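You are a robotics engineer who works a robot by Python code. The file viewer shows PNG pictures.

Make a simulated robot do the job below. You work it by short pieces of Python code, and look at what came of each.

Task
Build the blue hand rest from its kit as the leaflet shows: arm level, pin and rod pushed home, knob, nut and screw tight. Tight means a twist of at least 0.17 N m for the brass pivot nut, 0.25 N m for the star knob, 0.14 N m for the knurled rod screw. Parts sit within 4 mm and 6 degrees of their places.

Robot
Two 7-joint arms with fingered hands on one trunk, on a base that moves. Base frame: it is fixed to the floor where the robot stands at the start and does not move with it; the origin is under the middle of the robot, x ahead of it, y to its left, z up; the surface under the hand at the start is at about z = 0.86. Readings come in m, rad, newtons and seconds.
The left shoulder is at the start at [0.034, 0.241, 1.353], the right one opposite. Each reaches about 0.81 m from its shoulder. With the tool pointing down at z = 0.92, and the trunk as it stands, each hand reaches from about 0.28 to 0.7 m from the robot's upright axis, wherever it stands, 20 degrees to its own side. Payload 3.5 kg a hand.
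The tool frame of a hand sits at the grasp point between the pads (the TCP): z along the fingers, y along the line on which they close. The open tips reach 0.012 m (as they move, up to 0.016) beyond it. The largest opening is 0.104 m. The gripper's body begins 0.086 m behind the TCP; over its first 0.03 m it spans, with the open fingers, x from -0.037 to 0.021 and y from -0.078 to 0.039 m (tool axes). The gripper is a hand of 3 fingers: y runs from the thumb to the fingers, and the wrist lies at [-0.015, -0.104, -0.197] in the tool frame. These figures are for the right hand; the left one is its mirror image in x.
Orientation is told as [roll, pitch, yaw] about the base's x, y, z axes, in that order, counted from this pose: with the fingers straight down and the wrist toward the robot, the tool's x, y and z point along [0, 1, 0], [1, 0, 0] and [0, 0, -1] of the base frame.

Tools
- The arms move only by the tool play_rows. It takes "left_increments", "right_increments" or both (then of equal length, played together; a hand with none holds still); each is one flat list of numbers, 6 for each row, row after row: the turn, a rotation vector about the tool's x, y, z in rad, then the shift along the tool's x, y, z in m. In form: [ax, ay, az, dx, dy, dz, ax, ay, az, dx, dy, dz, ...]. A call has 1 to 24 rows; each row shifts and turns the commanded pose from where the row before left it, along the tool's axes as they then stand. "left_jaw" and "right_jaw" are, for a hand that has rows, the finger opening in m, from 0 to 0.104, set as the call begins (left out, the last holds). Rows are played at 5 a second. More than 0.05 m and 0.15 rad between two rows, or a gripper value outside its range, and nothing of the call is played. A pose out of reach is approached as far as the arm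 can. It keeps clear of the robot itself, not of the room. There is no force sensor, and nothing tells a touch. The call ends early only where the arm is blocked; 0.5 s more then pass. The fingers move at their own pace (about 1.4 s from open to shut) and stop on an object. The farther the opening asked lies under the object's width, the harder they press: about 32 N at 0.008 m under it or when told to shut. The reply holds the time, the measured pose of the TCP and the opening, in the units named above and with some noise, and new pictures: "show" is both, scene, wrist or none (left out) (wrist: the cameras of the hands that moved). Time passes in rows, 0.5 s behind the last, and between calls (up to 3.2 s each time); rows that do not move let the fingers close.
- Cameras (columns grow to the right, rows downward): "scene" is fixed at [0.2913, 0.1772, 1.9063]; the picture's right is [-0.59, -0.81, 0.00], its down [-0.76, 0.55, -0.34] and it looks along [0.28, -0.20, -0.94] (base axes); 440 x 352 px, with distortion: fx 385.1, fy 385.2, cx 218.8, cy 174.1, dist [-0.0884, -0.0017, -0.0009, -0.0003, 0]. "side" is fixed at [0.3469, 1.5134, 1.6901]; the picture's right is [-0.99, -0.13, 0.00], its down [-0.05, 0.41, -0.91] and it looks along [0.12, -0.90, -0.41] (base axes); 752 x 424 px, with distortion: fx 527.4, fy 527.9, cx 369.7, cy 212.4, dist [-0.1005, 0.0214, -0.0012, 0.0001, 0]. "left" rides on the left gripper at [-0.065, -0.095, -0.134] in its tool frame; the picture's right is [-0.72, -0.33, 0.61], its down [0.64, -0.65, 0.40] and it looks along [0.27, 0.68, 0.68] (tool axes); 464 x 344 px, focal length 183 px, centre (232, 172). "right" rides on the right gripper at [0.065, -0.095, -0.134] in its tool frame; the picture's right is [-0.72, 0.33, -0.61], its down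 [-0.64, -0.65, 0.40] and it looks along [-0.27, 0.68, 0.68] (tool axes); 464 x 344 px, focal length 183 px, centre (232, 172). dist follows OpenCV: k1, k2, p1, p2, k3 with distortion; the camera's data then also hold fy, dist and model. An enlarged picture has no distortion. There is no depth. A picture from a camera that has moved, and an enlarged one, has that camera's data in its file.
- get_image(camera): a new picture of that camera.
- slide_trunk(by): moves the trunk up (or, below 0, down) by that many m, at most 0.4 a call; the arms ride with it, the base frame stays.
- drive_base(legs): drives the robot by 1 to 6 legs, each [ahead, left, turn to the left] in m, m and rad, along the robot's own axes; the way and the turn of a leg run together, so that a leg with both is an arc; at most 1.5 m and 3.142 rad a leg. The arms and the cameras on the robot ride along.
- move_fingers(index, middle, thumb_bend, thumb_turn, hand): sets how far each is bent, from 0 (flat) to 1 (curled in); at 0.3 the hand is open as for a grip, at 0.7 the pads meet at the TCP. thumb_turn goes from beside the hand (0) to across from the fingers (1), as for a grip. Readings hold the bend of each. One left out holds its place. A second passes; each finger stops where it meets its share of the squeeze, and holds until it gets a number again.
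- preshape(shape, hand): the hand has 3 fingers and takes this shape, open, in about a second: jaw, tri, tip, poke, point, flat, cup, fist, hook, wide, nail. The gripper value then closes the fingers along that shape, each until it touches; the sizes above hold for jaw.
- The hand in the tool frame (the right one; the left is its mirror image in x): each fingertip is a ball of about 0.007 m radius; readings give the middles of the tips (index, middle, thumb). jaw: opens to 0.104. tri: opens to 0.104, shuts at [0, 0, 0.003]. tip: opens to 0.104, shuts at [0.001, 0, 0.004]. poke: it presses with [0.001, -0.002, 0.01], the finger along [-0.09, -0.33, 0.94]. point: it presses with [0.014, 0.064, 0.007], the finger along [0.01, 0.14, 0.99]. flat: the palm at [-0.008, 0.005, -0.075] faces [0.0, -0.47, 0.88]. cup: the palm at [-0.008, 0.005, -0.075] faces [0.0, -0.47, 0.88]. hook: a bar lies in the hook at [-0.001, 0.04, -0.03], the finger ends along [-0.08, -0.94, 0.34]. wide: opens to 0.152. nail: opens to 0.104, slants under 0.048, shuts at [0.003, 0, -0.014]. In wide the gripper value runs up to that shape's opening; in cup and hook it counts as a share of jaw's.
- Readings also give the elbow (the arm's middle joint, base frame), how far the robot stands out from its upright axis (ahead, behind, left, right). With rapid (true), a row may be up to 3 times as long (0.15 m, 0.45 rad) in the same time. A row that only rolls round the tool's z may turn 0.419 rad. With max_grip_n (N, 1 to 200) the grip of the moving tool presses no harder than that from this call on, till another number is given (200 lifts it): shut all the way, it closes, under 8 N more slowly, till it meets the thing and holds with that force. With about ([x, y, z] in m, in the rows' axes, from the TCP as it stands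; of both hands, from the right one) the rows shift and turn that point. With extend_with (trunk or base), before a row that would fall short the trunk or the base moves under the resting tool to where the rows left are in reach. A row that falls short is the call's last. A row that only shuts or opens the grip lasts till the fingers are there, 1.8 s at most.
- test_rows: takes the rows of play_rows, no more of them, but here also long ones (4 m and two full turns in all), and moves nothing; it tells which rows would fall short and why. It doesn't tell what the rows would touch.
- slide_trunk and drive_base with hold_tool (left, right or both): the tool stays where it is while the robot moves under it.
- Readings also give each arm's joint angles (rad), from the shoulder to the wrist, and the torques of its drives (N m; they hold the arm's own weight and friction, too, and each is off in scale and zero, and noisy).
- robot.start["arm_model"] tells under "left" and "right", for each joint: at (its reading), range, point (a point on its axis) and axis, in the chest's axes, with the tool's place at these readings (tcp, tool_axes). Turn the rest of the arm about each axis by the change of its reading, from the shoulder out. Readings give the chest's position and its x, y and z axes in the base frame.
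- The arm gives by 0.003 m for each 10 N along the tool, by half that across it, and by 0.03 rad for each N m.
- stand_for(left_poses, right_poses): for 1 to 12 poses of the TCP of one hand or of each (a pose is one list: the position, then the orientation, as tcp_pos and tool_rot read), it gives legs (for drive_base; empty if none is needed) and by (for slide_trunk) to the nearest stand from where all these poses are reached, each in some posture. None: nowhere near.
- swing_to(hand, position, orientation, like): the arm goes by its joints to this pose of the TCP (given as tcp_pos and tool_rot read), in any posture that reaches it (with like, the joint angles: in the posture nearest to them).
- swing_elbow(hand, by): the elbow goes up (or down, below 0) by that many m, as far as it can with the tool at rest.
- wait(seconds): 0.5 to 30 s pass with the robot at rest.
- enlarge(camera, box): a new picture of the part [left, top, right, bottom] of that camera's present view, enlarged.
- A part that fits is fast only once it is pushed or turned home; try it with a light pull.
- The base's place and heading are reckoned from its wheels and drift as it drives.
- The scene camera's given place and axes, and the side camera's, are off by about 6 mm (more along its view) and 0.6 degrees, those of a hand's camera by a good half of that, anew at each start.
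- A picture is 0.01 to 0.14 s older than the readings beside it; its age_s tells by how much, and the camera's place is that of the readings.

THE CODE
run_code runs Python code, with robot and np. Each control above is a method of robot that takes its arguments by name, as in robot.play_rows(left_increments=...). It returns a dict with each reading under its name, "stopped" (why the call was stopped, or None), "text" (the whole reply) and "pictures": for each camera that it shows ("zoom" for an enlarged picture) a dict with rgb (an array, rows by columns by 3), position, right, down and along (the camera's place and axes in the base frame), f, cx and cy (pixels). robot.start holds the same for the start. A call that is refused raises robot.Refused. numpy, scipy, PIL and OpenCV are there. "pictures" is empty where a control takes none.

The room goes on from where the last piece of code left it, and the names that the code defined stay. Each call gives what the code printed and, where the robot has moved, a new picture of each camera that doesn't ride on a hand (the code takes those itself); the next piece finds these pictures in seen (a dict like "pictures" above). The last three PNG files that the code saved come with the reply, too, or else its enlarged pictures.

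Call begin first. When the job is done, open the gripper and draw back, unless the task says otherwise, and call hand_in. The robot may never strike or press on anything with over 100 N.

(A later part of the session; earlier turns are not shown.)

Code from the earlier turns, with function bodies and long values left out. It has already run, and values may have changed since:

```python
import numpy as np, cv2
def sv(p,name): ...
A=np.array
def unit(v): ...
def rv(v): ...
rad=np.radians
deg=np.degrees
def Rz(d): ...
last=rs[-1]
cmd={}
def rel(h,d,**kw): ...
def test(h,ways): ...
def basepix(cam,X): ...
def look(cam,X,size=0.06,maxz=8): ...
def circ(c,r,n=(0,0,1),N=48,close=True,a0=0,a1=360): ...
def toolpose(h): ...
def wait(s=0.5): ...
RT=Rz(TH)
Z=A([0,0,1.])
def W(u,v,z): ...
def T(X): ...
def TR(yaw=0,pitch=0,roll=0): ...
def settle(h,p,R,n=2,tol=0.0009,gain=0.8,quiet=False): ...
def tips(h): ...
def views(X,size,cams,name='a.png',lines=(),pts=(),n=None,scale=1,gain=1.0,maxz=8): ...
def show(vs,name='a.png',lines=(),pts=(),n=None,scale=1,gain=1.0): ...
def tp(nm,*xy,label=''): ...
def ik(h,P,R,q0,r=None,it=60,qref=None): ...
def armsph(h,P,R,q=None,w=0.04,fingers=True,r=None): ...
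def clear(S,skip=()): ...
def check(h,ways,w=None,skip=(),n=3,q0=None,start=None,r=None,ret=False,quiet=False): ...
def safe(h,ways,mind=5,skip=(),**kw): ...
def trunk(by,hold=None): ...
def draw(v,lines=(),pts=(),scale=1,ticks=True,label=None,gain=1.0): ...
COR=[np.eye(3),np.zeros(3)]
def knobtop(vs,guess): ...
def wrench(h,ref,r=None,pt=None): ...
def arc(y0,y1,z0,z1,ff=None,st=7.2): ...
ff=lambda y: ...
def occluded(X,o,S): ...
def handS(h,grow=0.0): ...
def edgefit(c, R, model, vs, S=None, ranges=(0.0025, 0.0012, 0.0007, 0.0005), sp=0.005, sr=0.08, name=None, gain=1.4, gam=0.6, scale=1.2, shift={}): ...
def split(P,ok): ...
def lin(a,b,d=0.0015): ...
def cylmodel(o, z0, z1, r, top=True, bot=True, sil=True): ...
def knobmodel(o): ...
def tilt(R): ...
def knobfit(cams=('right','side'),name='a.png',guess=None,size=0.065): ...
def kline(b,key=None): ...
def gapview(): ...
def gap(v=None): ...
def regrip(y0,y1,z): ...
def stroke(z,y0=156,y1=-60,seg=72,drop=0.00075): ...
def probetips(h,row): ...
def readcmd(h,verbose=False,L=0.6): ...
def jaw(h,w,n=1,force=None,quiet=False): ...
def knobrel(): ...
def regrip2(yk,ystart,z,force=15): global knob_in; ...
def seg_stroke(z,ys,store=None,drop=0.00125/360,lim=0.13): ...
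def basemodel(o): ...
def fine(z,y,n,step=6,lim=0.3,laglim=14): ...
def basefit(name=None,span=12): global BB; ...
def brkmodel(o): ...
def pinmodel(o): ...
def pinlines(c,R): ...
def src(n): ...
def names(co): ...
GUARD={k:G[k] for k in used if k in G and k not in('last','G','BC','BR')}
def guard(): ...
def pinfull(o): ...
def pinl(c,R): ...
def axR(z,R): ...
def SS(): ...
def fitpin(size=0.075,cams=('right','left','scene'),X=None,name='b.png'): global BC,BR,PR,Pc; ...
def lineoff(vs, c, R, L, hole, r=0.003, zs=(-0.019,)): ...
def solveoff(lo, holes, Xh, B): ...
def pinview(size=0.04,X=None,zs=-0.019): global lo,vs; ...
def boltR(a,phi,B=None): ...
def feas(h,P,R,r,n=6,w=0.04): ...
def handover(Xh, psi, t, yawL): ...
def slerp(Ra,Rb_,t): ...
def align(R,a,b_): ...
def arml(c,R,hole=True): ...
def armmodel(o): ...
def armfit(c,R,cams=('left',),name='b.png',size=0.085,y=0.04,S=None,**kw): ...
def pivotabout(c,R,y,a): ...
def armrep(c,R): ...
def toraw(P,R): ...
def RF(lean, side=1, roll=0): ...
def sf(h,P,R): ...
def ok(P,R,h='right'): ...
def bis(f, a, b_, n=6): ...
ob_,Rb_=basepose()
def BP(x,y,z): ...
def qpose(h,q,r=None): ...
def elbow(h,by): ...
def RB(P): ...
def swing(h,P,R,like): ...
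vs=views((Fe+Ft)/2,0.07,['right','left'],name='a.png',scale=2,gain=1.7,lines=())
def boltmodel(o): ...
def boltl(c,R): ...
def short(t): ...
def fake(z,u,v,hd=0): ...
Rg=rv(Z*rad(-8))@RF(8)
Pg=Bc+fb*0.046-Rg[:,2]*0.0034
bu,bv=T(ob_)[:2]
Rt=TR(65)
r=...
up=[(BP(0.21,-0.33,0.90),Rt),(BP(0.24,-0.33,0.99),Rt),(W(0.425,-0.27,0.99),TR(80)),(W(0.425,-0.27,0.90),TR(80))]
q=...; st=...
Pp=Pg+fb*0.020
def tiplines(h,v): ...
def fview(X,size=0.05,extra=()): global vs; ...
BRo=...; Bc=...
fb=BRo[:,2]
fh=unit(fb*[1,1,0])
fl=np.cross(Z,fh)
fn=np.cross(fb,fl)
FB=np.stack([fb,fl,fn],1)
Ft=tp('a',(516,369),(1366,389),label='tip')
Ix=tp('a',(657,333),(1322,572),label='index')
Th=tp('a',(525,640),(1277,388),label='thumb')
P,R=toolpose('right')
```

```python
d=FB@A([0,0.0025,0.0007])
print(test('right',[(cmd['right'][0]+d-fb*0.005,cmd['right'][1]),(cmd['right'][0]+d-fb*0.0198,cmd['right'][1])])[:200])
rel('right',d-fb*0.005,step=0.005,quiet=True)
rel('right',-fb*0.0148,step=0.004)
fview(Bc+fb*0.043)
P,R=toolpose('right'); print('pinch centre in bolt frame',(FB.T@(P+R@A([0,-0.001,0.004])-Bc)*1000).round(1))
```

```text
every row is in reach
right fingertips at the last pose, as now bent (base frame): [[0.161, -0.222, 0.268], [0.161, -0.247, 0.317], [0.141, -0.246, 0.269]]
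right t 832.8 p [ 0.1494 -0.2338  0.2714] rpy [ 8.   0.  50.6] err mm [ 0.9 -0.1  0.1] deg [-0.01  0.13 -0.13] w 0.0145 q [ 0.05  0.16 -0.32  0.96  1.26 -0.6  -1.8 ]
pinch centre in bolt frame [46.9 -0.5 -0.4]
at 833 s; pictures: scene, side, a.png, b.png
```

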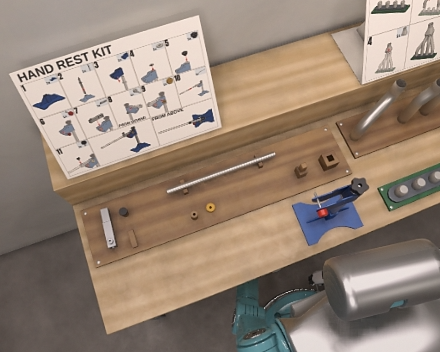

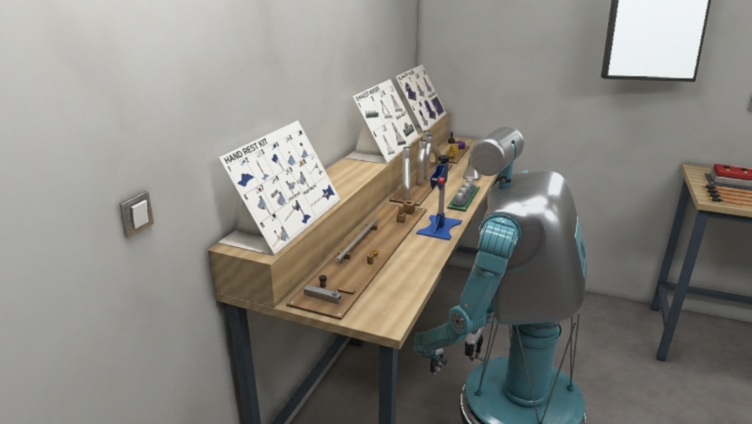

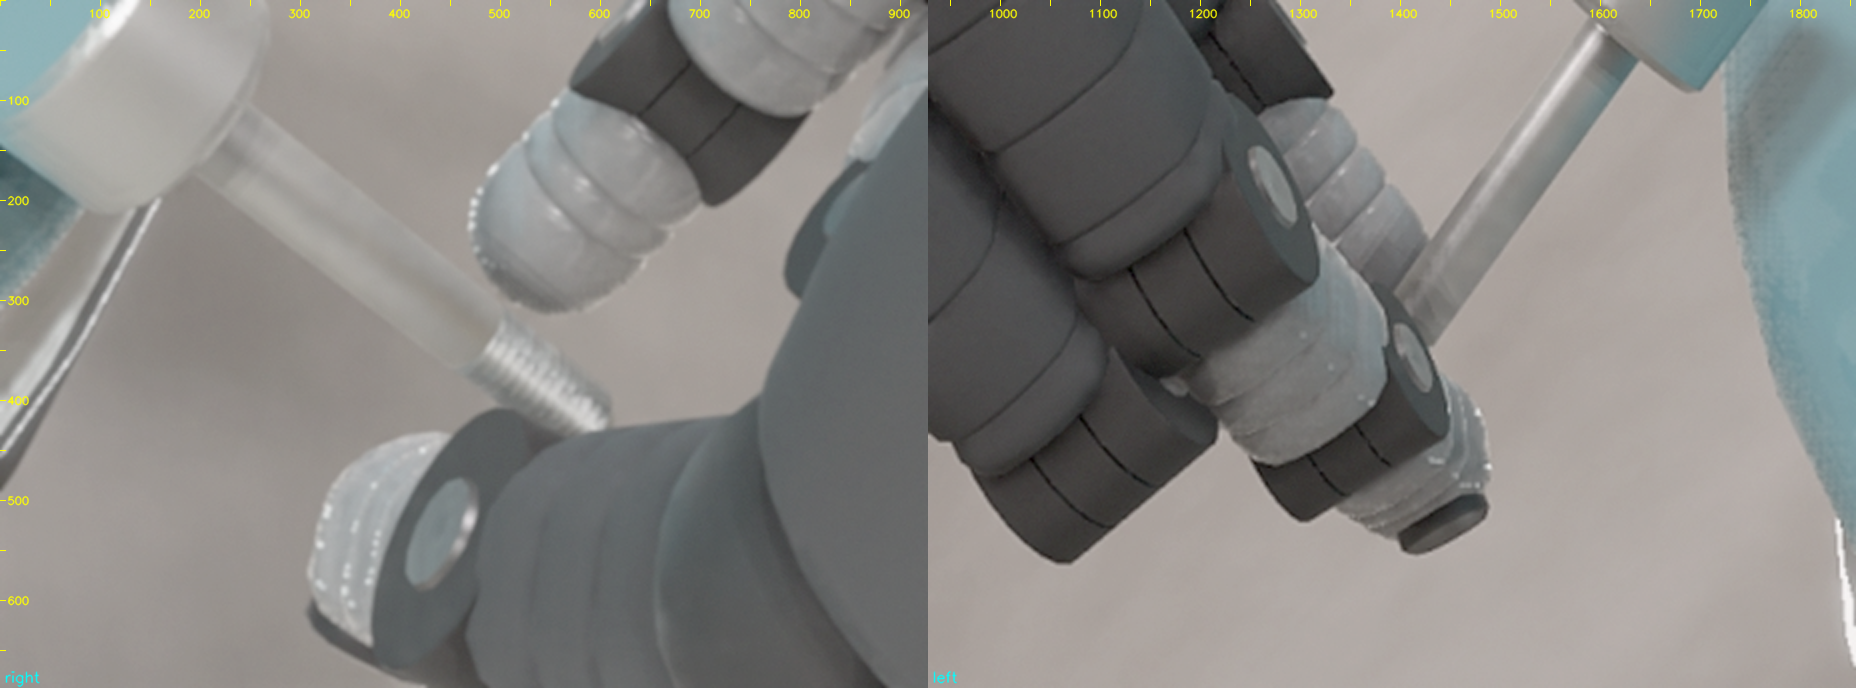

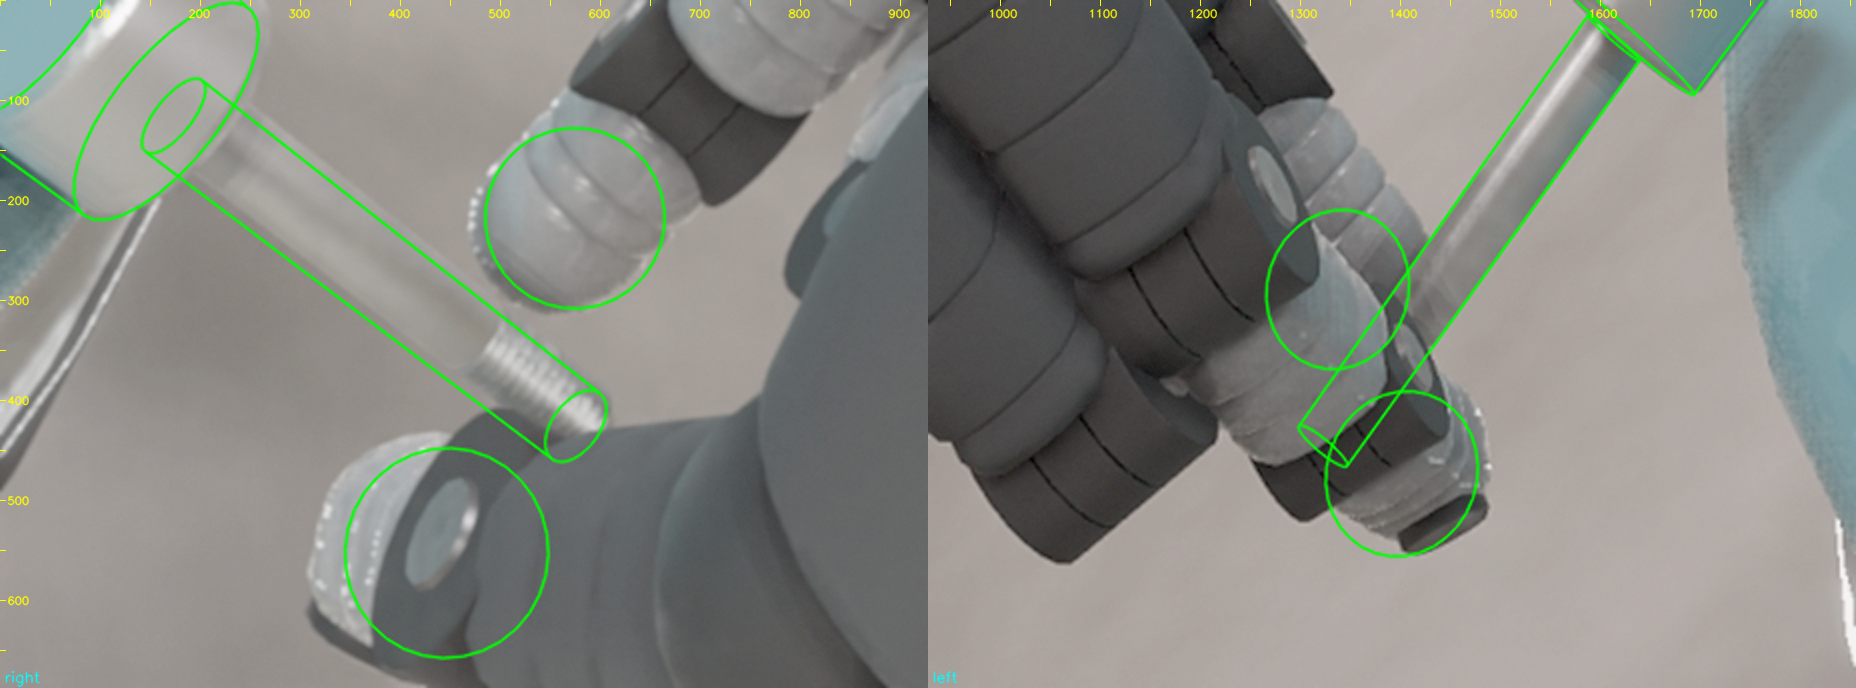

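```python
Bc2,BRo2=edgefit(Bc,BRo,lambda o:cylmodel(o,0.0008,0.0122,0.0087)+cylmodel(o,0.015,0.036,0.003,top=False,bot=False),vs,None,ranges=(0.001,0.0007,0.0005),sp=0.001,sr=0.004)
Ix=tp('a',(556,230),(1415,472),label='index'); Th=tp('a',(418,541),(1366,274),label='thumb')
P,R=vs['right']['tool']
for X in (Ix,Th,(Ix+Th)/2): print('tool',(R.T@(X-P)*1000).round(1),'bolt',(FB.T@(X-Bc2)*1000).round(1))
print('shaft at s=46 in tool',(R.T@(Bc2+BRo2[:,2]*0.046-P)*1000).round(1),'shift of bolt fit',(FB.T@(Bc2+BRo2[:,2]*0.046-Bc-fb*0.046)*1000).round(1))
```

```text
index [ 0.2099 -0.173   0.2661] [0.18, 0.18]
thumb [ 0.1966 -0.2004  0.2681] [0.49, 0.49]
tool [ 0.2 14.2  5.2] bolt [48.6 14.2 -1.3]
tool [  1.3 -16.2   3.3] bolt [ 42.8 -15.7  -1.1]
tool [ 0.8 -1.   4.2] bolt [45.7 -0.8 -1.2]
shaft at s=46 in tool [0.4 0.3 2.7] shift of bolt fit [0.2 0.9 0.5]
at 833 s; pictures: none, as the robot has not moved
```

```python
rel('right',FB@A([0,0.0011,0.0011]),quiet=True)
def shaftintool():
    global Bc2,BRo2
    fview(Bc+fb*0.043)
    Bc2,BRo2=edgefit(Bc,BRo,lambda o:cylmodel(o,0.0008,0.0122,0.0087)+cylmodel(o,0.015,0.036,0.003,top=False,bot=False),vs,None,ranges=(0.0015,0.001,0.0007,0.0005),sp=0.001,sr=0.004)
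    P,R=vs['right']['tool']; print('shaft at s=46 in tool',(R.T@(Bc2+BRo2[:,2]*0.046-P)*1000).round(1),'shift of bolt fit',(FB.T@(Bc2+BRo2[:,2]*0.046-Bc-fb*0.046)*1000).round(1))
shaftintool()
```

```text
shaft at s=46 in tool [-0.2 -1.   4.3] shift of bolt fit [0.  0.4 0.4]
at 833 s; pictures: scene, side, a.png, b.png
```

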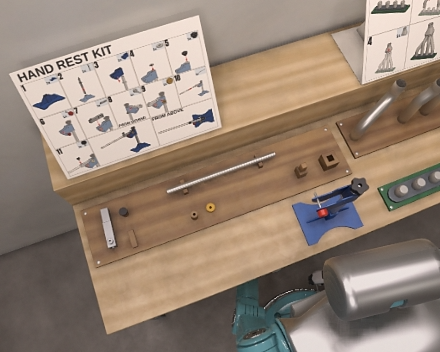

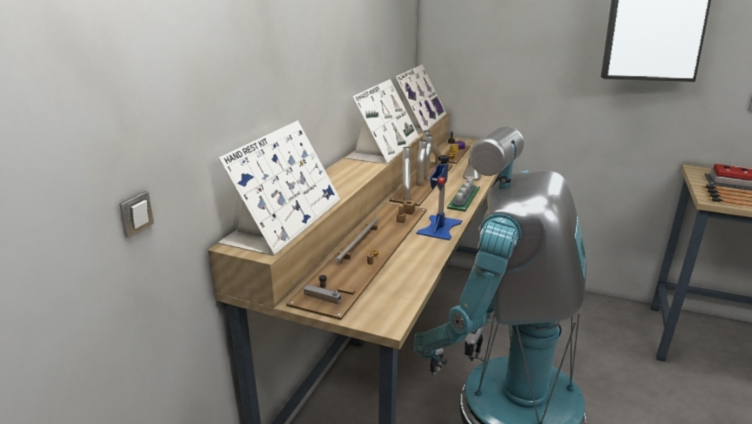

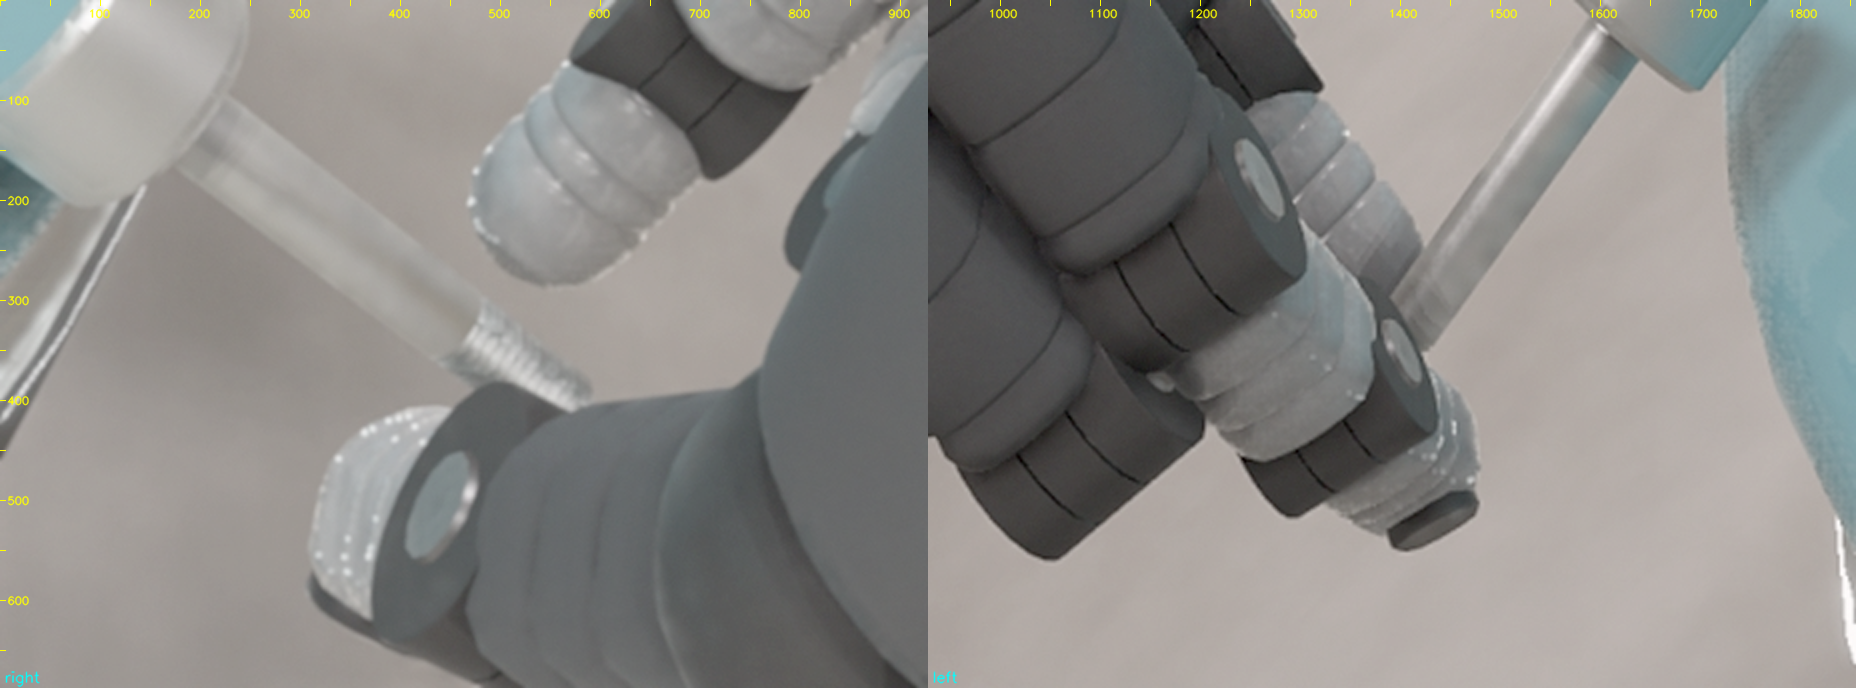

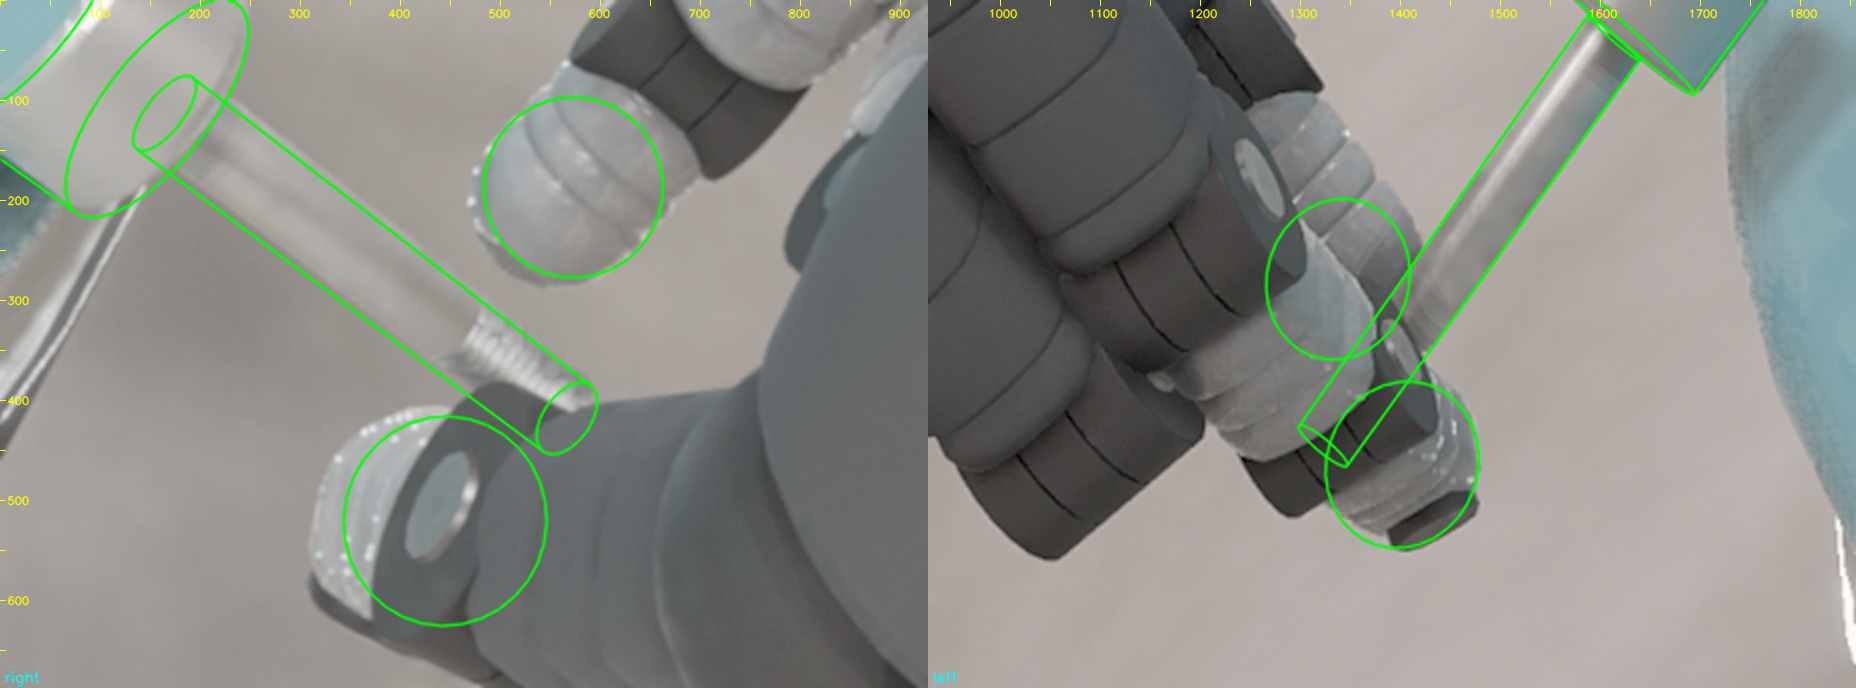

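```python
jaw('right',0.0,force=7)
wait(0.5); print(last['right_width'],last['right_fingertips'])
def boltnow(c,R,cams=('right','left'),name='a.png',s=0.03,size=0.065):
    vs={k:look(k,c+R[:,2]*s,size) for k in cams}; vs={k:v for k,v in vs.items() if v}
    c,R=edgefit(c,R,lambda o:cylmodel(o,0.0008,0.0122,0.0087)+cylmodel(o,0.015,0.036,0.003,top=False,bot=False),vs,None,ranges=(0.003,0.002,0.001,0.0006),name=name,scale=2 if len(vs)<3 else 1.15,gain=1.6)
    P,Q=toolpose('right'); print(last['clock'],'w',last['right_width'],'s46 in tool',(Q.T@(c+R[:,2]*0.046-P)*1000).round(1),'dir',(Q.T@R[:,2]).round(3),'head z',c[2].round(4))
    return c,R
Bc,BRo=boltnow(Bc2,BRo2)
wait(2.5)
Bc,BRo=boltnow(Bc,BRo,name='b.png')
```

```text
right tip w 0.0 tips [[1.2, 7.3, 3.6], [-8.5, -4.5, -50.6], [0.5, -8.3, 3.4]] [0.68, 0.96, 0.7, 1.0]
right cmd off record by mm [0.7 0.3 0.6] deg [0.02 0.   0.01]
0.0 [[0.0006, 0.0068, 0.0053], [-0.0087, -0.0038, -0.0548], [0.0005, -0.0083, 0.0034]]
835.3 w 0.0 s46 in tool [ 0.3 -1.2  4.9] dir [-0.979  0.072  0.19 ] head z 0.2829
837.8 w 0.0 s46 in tool [ 0.5 -1.4  4.8] dir [-0.979  0.065  0.192] head z 0.2831
at 838 s; pictures: scene, side, a.png, b.png
```

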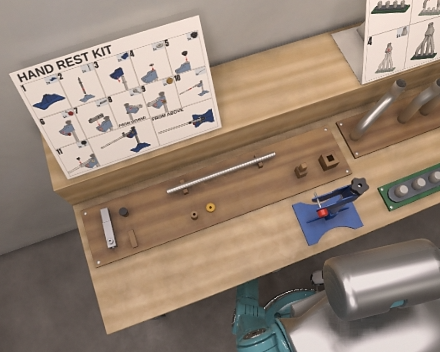

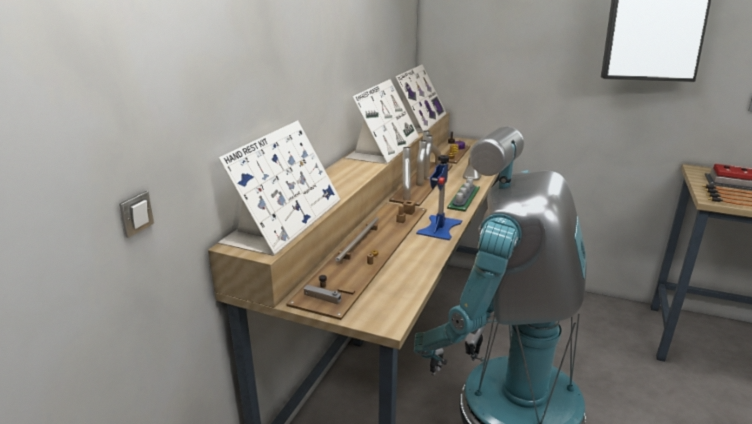

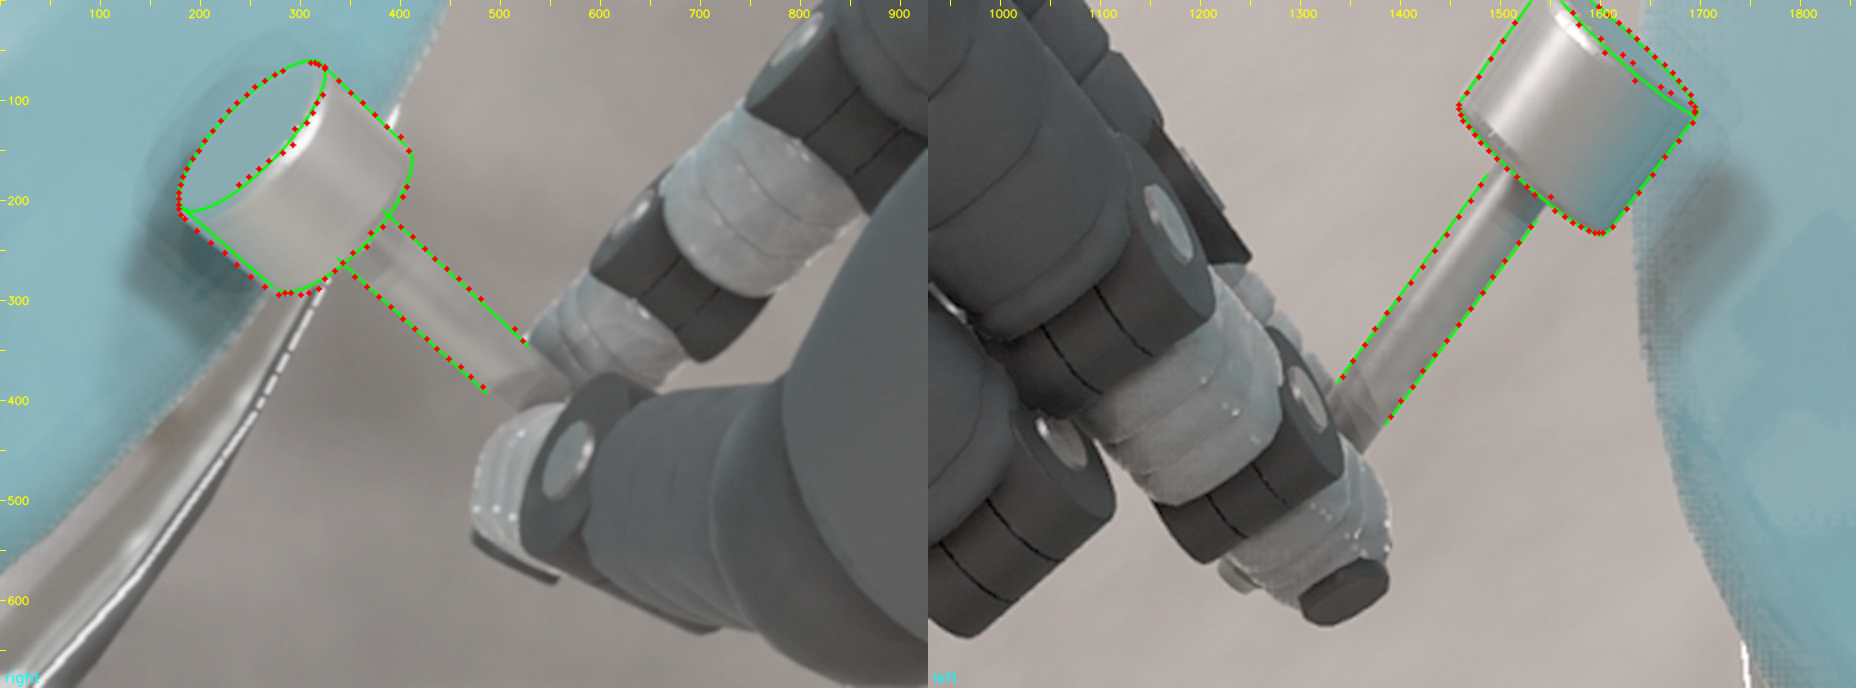

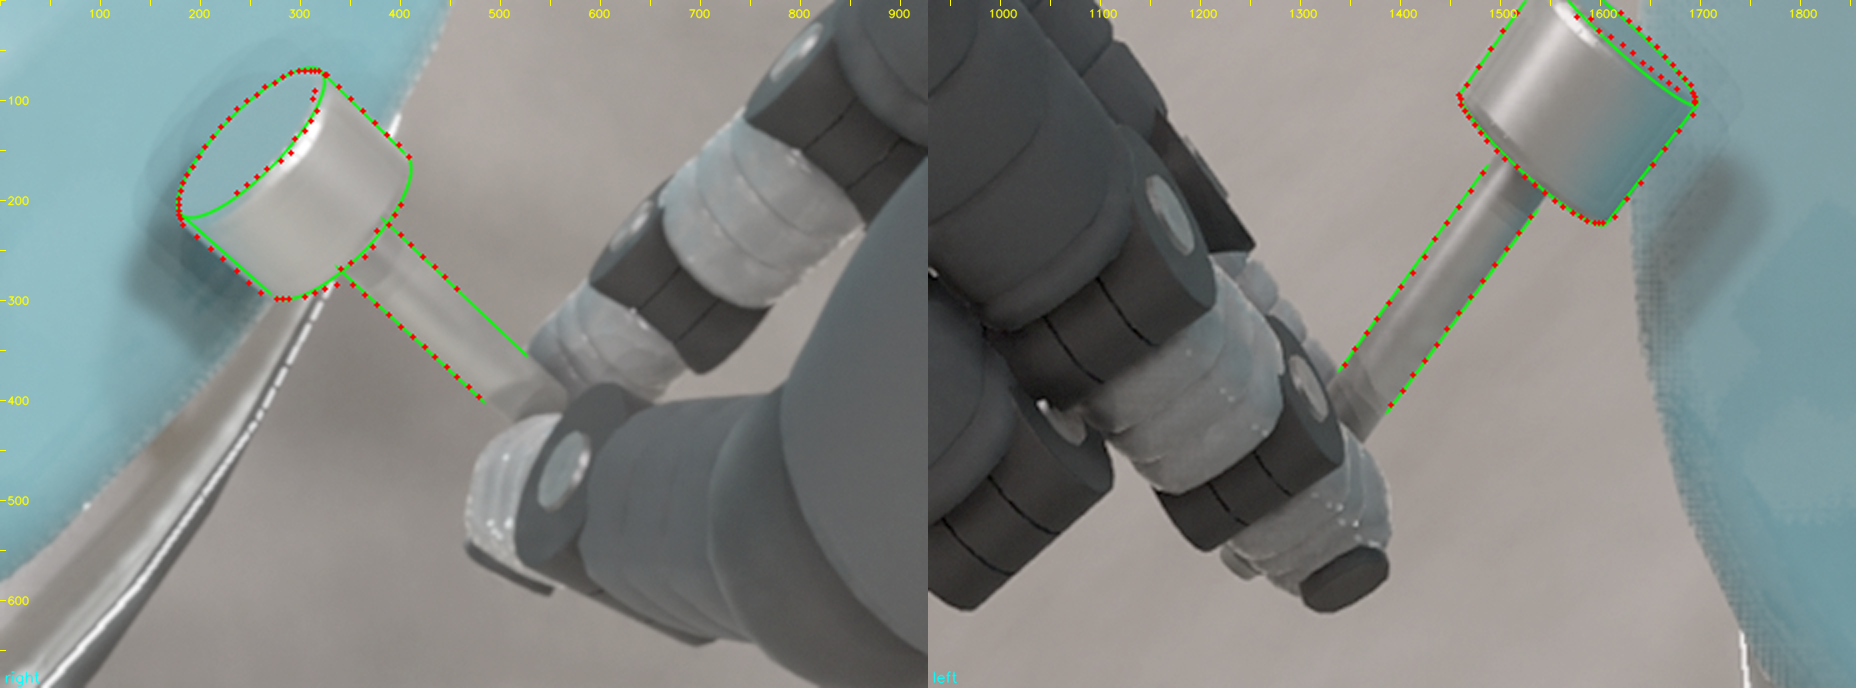

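```python
b0=(Bc.copy(),BRo.copy())
rel('right',Z*0.004,step=0.002,quiet=True)
print(last['right_width'],last['right_fingertips'],last['right_bend'])
Bc,BRo=boltnow(Bc+Z*0.001,BRo,name='a.png')
print('s46 moved',(FB.T@(Bc+BRo[:,2]*0.046-b0[0]-b0[1][:,2]*0.046)*1000).round(1),'head moved',(FB.T@(Bc-b0[0])*1000).round(1))
```

```text
0.0 [[0.0019, 0.0077, 0.0045], [-0.009, -0.0042, -0.0581], [-0.0002, -0.0087, 0.0022]] [0.67, 1.0, 0.7, 1.0]
838.6 w 0.0 s46 in tool [1.3 0.1 6.7] dir [-0.988  0.116  0.104] head z 0.2815
s46 moved [-0.5  0.3  2.4] head moved [-0.6 -1.8 -1.8]
at 839 s; pictures: scene, side, a.png
```

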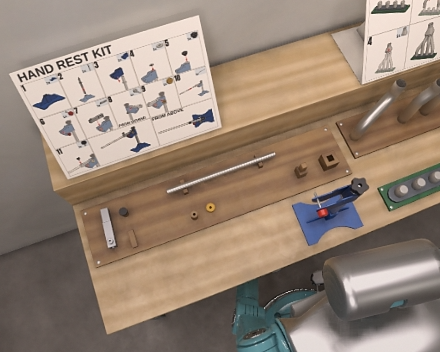

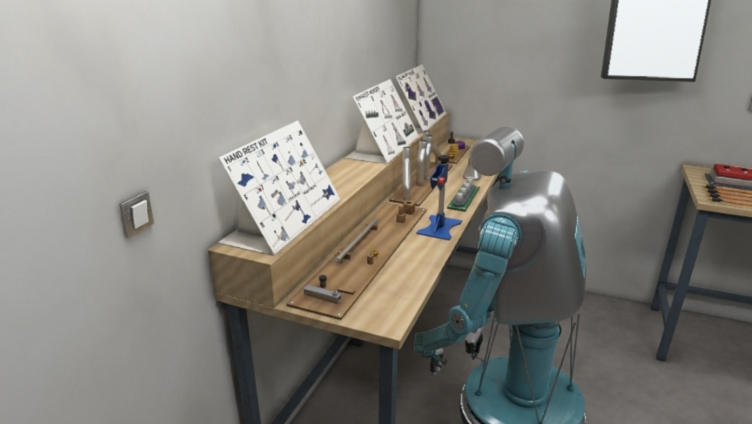

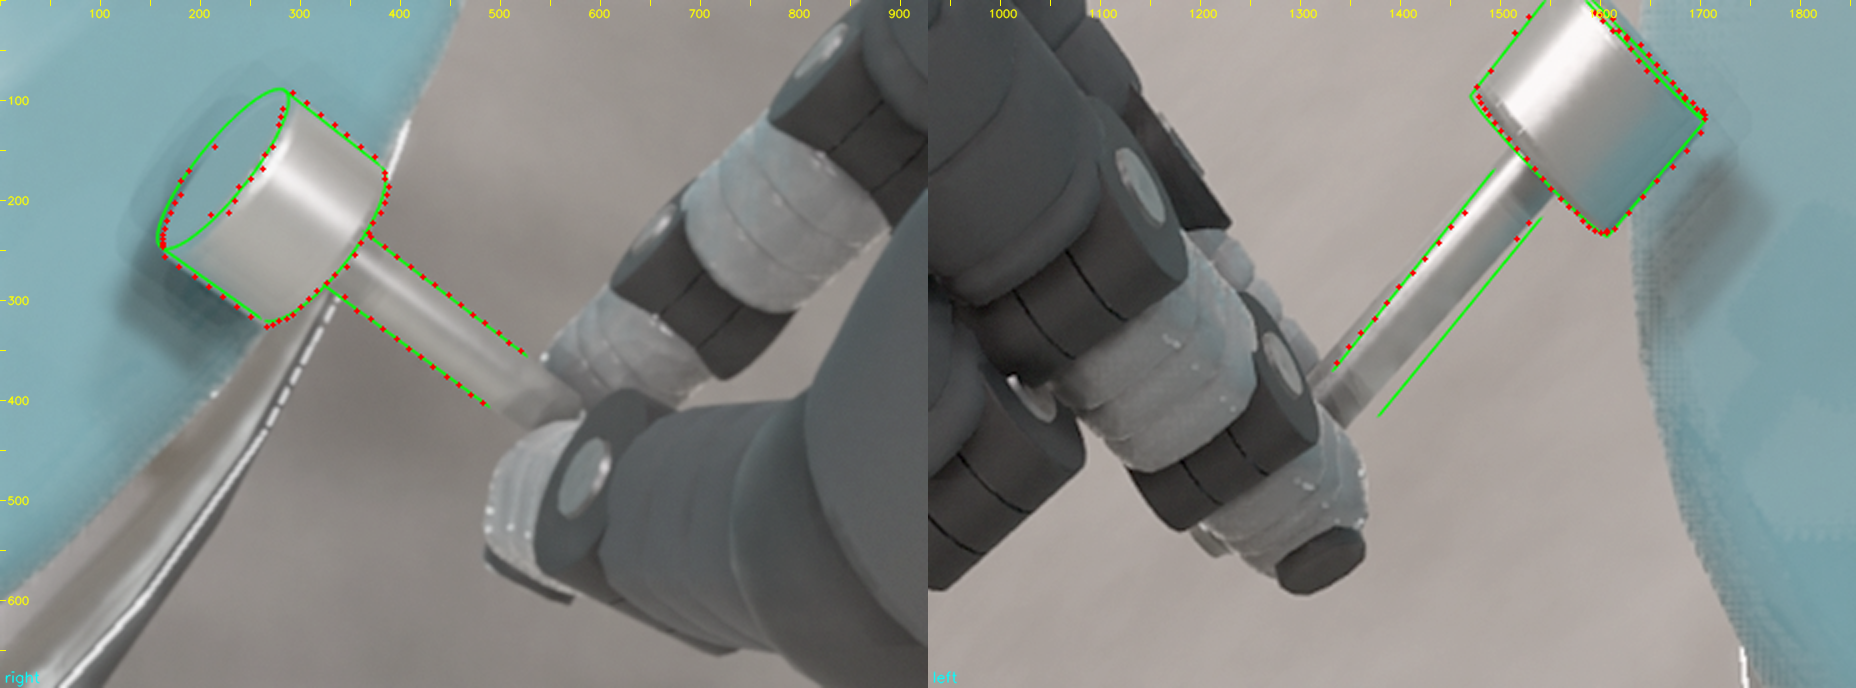

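```python
P,R=cmd['right']; off=R@A([0,-0.001,0.0045]); pin0=P+off
hc=b0[0]+b0[1][:,2]*0.004; hc[2]=0.2785
arm_=pin0-hc; L=np.linalg.norm(arm_); a0=deg(np.arcsin(arm_[2]/L)); print(L,a0)
eh=unit(arm_*[1,1,0]); ws=[]
for a in (8,20,35,50,65,80):
    ws.append((hc+L*(eh*np.cos(rad(a))+Z*np.sin(rad(a)))-off+(eh*0.003 if a==8 else 0),R,0.005))
tgt=BP(0.165,-0.075,0.328)
ws+= [(hc+Z*0.050-off,R,0.005),(tgt-off,R,0.006)]
print(test('right',ws)[:300])
safe('right',ws[:6],mind=30)
Bc=hc-Z*0.004-eh*0.002; BRo=axR(eh*np.cos(rad(78))+Z*np.sin(rad(78)),BRo)
vs=views(hc+Z*0.02,0.08,['right','left'],scale=2,gain=1.6); print(last['right_width'],last['right_fingertips'])
```

```text
0.041214009427687645 -8.428730901901895
Traceback (most recent call last):
  File "code188", line 9, in <module>
    print(test('right',ws)[:300])
          ~~~~^^^^^^^^^^^^
  File "code7", line 67, in test
    return robot.test_rows(**{h+'_increments':[float(x) for r in rows for x in r]})['text']
           ~~~~~~~~~~~~~~~^^^^^^^^^^^^^^^^^^^^^^^^^^^^^^^^^^^^^^^^^^^^^^^^^^^^^^^^^
Refused: increments must be a list of 6 to 144 entries
at 839 s; pictures: none, as the robot has not moved
```

```python
w2=[w[:2] for w in ws]
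print(test('right',w2)[:300])
safe('right',w2[:6],mind=30,step=0.006)
Bc=hc-Z*0.004-eh*0.002; BRo=axR(eh*np.cos(rad(78))+Z*np.sin(rad(78)),BRo)
vs=views(hc+Z*0.02,0.08,['right','left'],scale=2,gain=1.6); print(last['right_width'],last['right_fingertips'])
```

```text
right hand would fall short: row 8 (row 8: the arm would meet the robot's body; short by 0.019 m and 0.0 rad; no clear posture reaches the last pose from here; it does with the base 0.0 m ahead and 0.1 to the left; with extend_with the robot looks for a place from which the rows are in reach)
right 
clear [(108, ('arm', 'other arm'), '1/6'), (131, ('upper', 'apron'), '1/6'), (131, ('upper', 'table'), '1/6')] ik err 0.0 q [-0.17  0.23 -0.35  1.37  1.02 -0.62 -1.48]
right t 841.6 p [ 0.1232 -0.2153  0.323 ] rpy [ 7.6  0.1 50.9] err mm [ 0.7 -1.7 -0.5] deg [-0.29 -0.1   0.08] w 0.0 q [-0.15  0.27 -0.42  1.37  1.03 -0.57 -1.42]
0.0 [[0.0019, 0.0077, 0.0045], [-0.009, -0.0042, -0.0581], [0.0013, -0.0087, 0.0027]]
at 842 s; pictures: scene, side, a.png
```

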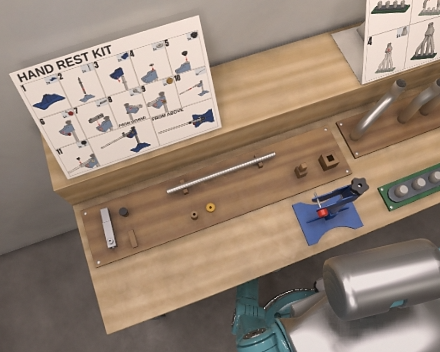

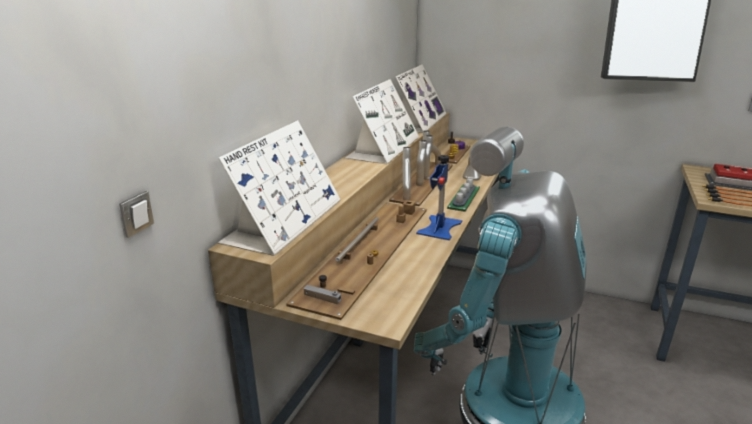

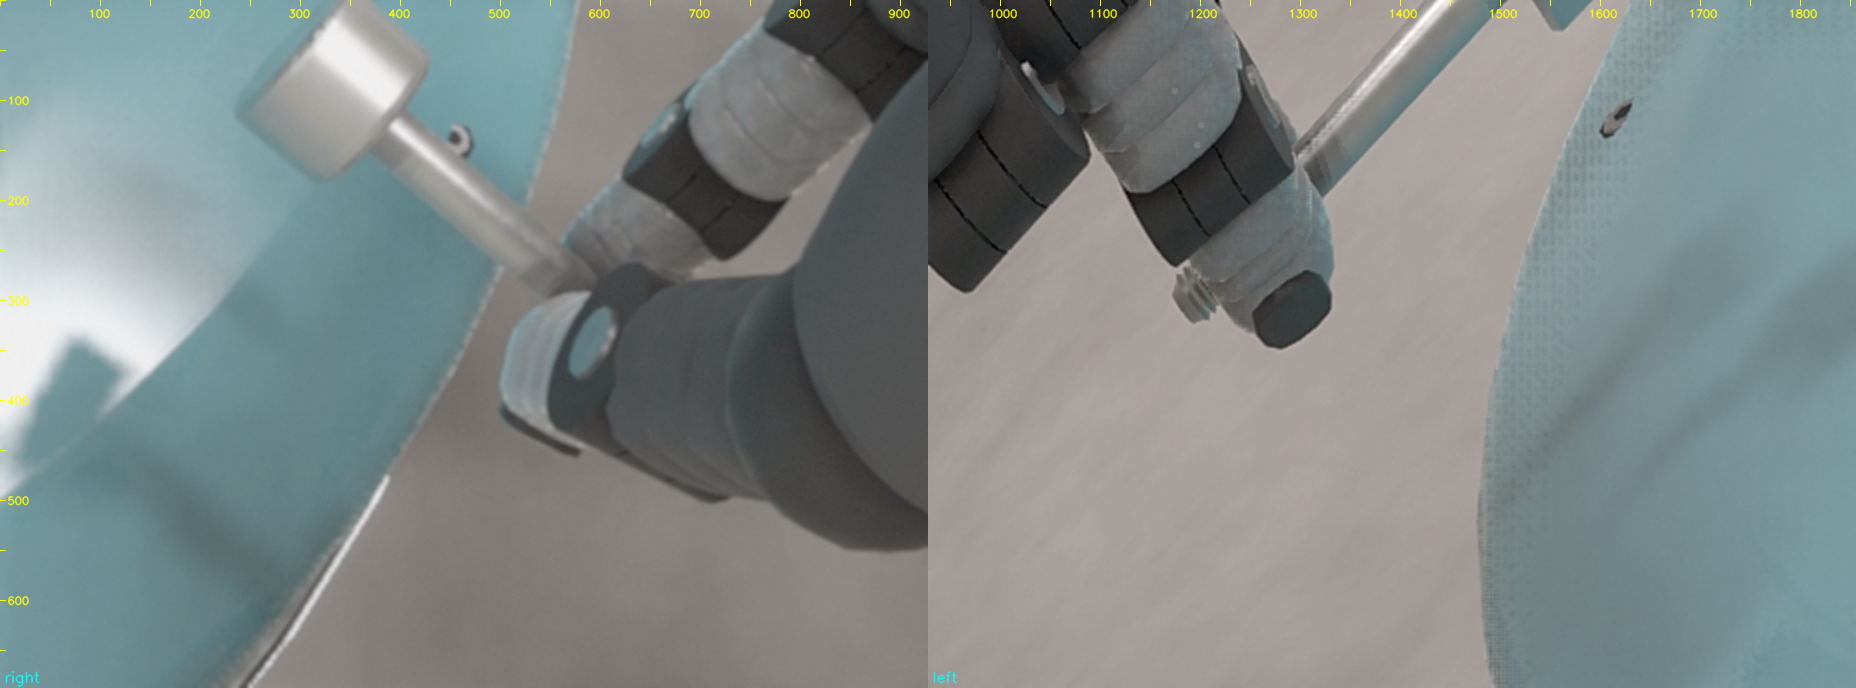

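```python
P,R=toolpose('right'); uv=basepix('right',P+R@A([0.02,0,0.002]))[0]
BX=[int(uv[0]-46),int(uv[1]-34),int(uv[0]+46),int(uv[1]+34)]
def snap(): 
    im=robot.enlarge(camera='right',box=BX)['pictures']['zoom']['rgb'].copy(); cv2.putText(im,str(last['clock']),(5,15),0,0.5,(255,255,0),1); return im
s0=snap()
safe('left',[(BP(0.29,0.20,0.34),TR(-75)),(BP(0.17,0.34,0.38),TR(-50))],step=0.035,mind=25)
s1=snap(); print(last['right_width'],last['right_fingertips'])
def cmpv(a,b_):
    ga,gb=[cv2.cvtColor(x,cv2.COLOR_RGB2GRAY) for x in (a,b_)]; return np.dstack([ga,gb,gb])
sv(cv2.resize(np.concatenate([s0,s1,cmpv(s0,s1)],1),None,fx=1.4,fy=1.4),'a.png')
```

```text
clear [(59, ('upper', 'apron'), '1/19'), (64, ('fore', 'apron'), '1/19'), (70, ('upper', 'table'), '1/19')] ik err 0.0 q [-0.51  0.5   0.07  1.51  1.69 -0.62 -1.91]
left t 844.5 p [0.2174 0.2272 0.3806] rpy [ -0.2  -0.1 -65.1] err mm [0.7 0.2 0.6] deg [-0.12  0.13 -0.03] w 0.0106 q [-0.52  0.51  0.06  1.52  1.69 -0.61 -1.9 ]
0.0 [[0.0012, 0.008, 0.0043], [-0.009, -0.0042, -0.0581], [0.0013, -0.0087, 0.0027]]
at 844 s; pictures: scene, side, a.png
```

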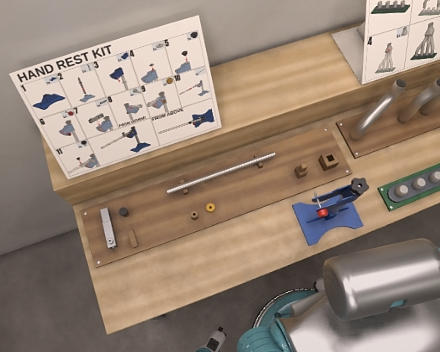

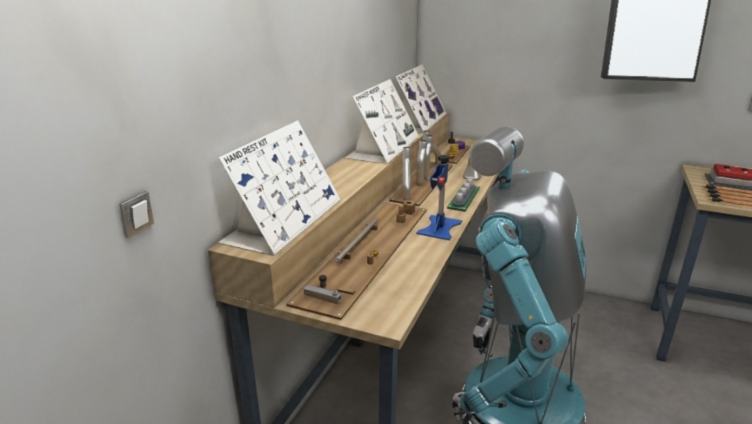

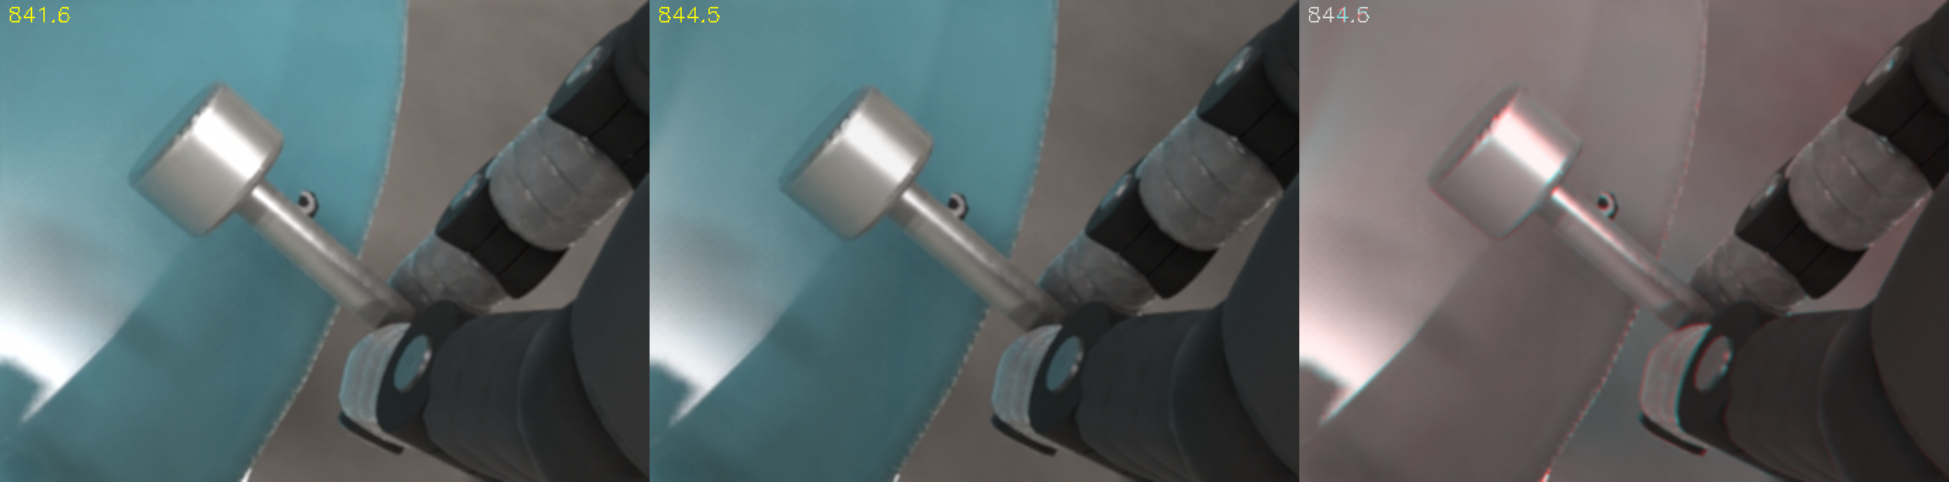

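```python
Rt=TR(65)
safe('right',[(BP(0.195,-0.17,0.35),slerp(cmd['right'][1],Rt,0.5)),(BP(0.20,-0.24,0.37),Rt)],step=0.025,mind=30)
trunk(0.39)
print(last['right_fingertips'])
safe('right',[(BP(0.21,-0.33,0.90),Rt),(BP(0.24,-0.33,0.98),Rt),(W(0.445,-0.272,0.97),TR(82)),(W(0.445,-0.272,0.885),TR(82))],step=0.03,mind=20)
s2=snap(); print(last['right_width'],last['right_fingertips'])
sv(cv2.resize(np.concatenate([s1,s2,cmpv(s1,s2)],1),None,fx=1.4,fy=1.4),'a.png')
```

```text
clear [(147, ('upper', 'apron'), '1/8'), (147, ('upper', 'table'), '1/8'), (148, ('upper', 'green'), '1/8')] ik err 0.0 q [-0.35  0.57 -0.26  1.6   1.35 -0.53 -1.62]
right t 846.2 p [ 0.0999 -0.3404  0.3717] rpy [ 0.1 -0.1 50. ] err mm [1.2 1.3 1.7] deg [0.16 0.01 0.07] w 0.0 q [-0.35  0.56 -0.26  1.6   1.34 -0.54 -1.61]
right cmd re-synced by mm [ 0.1  0.3 -1.2] deg [0. 0. 0.] from reading mm [-0.   0.3  0.7]
chest [-0.0213, -0.0579, 1.3953]
[[0.0017, 0.006, 0.0043], [-0.009, -0.0042, -0.0581], [0.001, -0.0091, 0.0023]]
clear [(21, ('fingers', 'mat'), '32/32'), (24, ('fingers', 'apron'), '32/32'), (24, ('fingers', 'table'), '32/32')] ik err 0.0 q [ 0.6   0.47 -0.67  0.98  1.38 -1.14 -1.43]
right t 856.2 p [ 0.3573 -0.3776  0.8856] rpy [-0.1  0.  67. ] err mm [-1.7  0.8  0.6] deg [-0.02 -0.05  0.03] w 0.0 q [ 0.59  0.46 -0.66  1.    1.36 -1.15 -1.42]
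0.0 [[0.0017, 0.006, 0.0043], [-0.009, -0.0042, -0.0581], [0.0003, -0.009, 0.0038]]
at 856 s; pictures: scene, side, a.png
```

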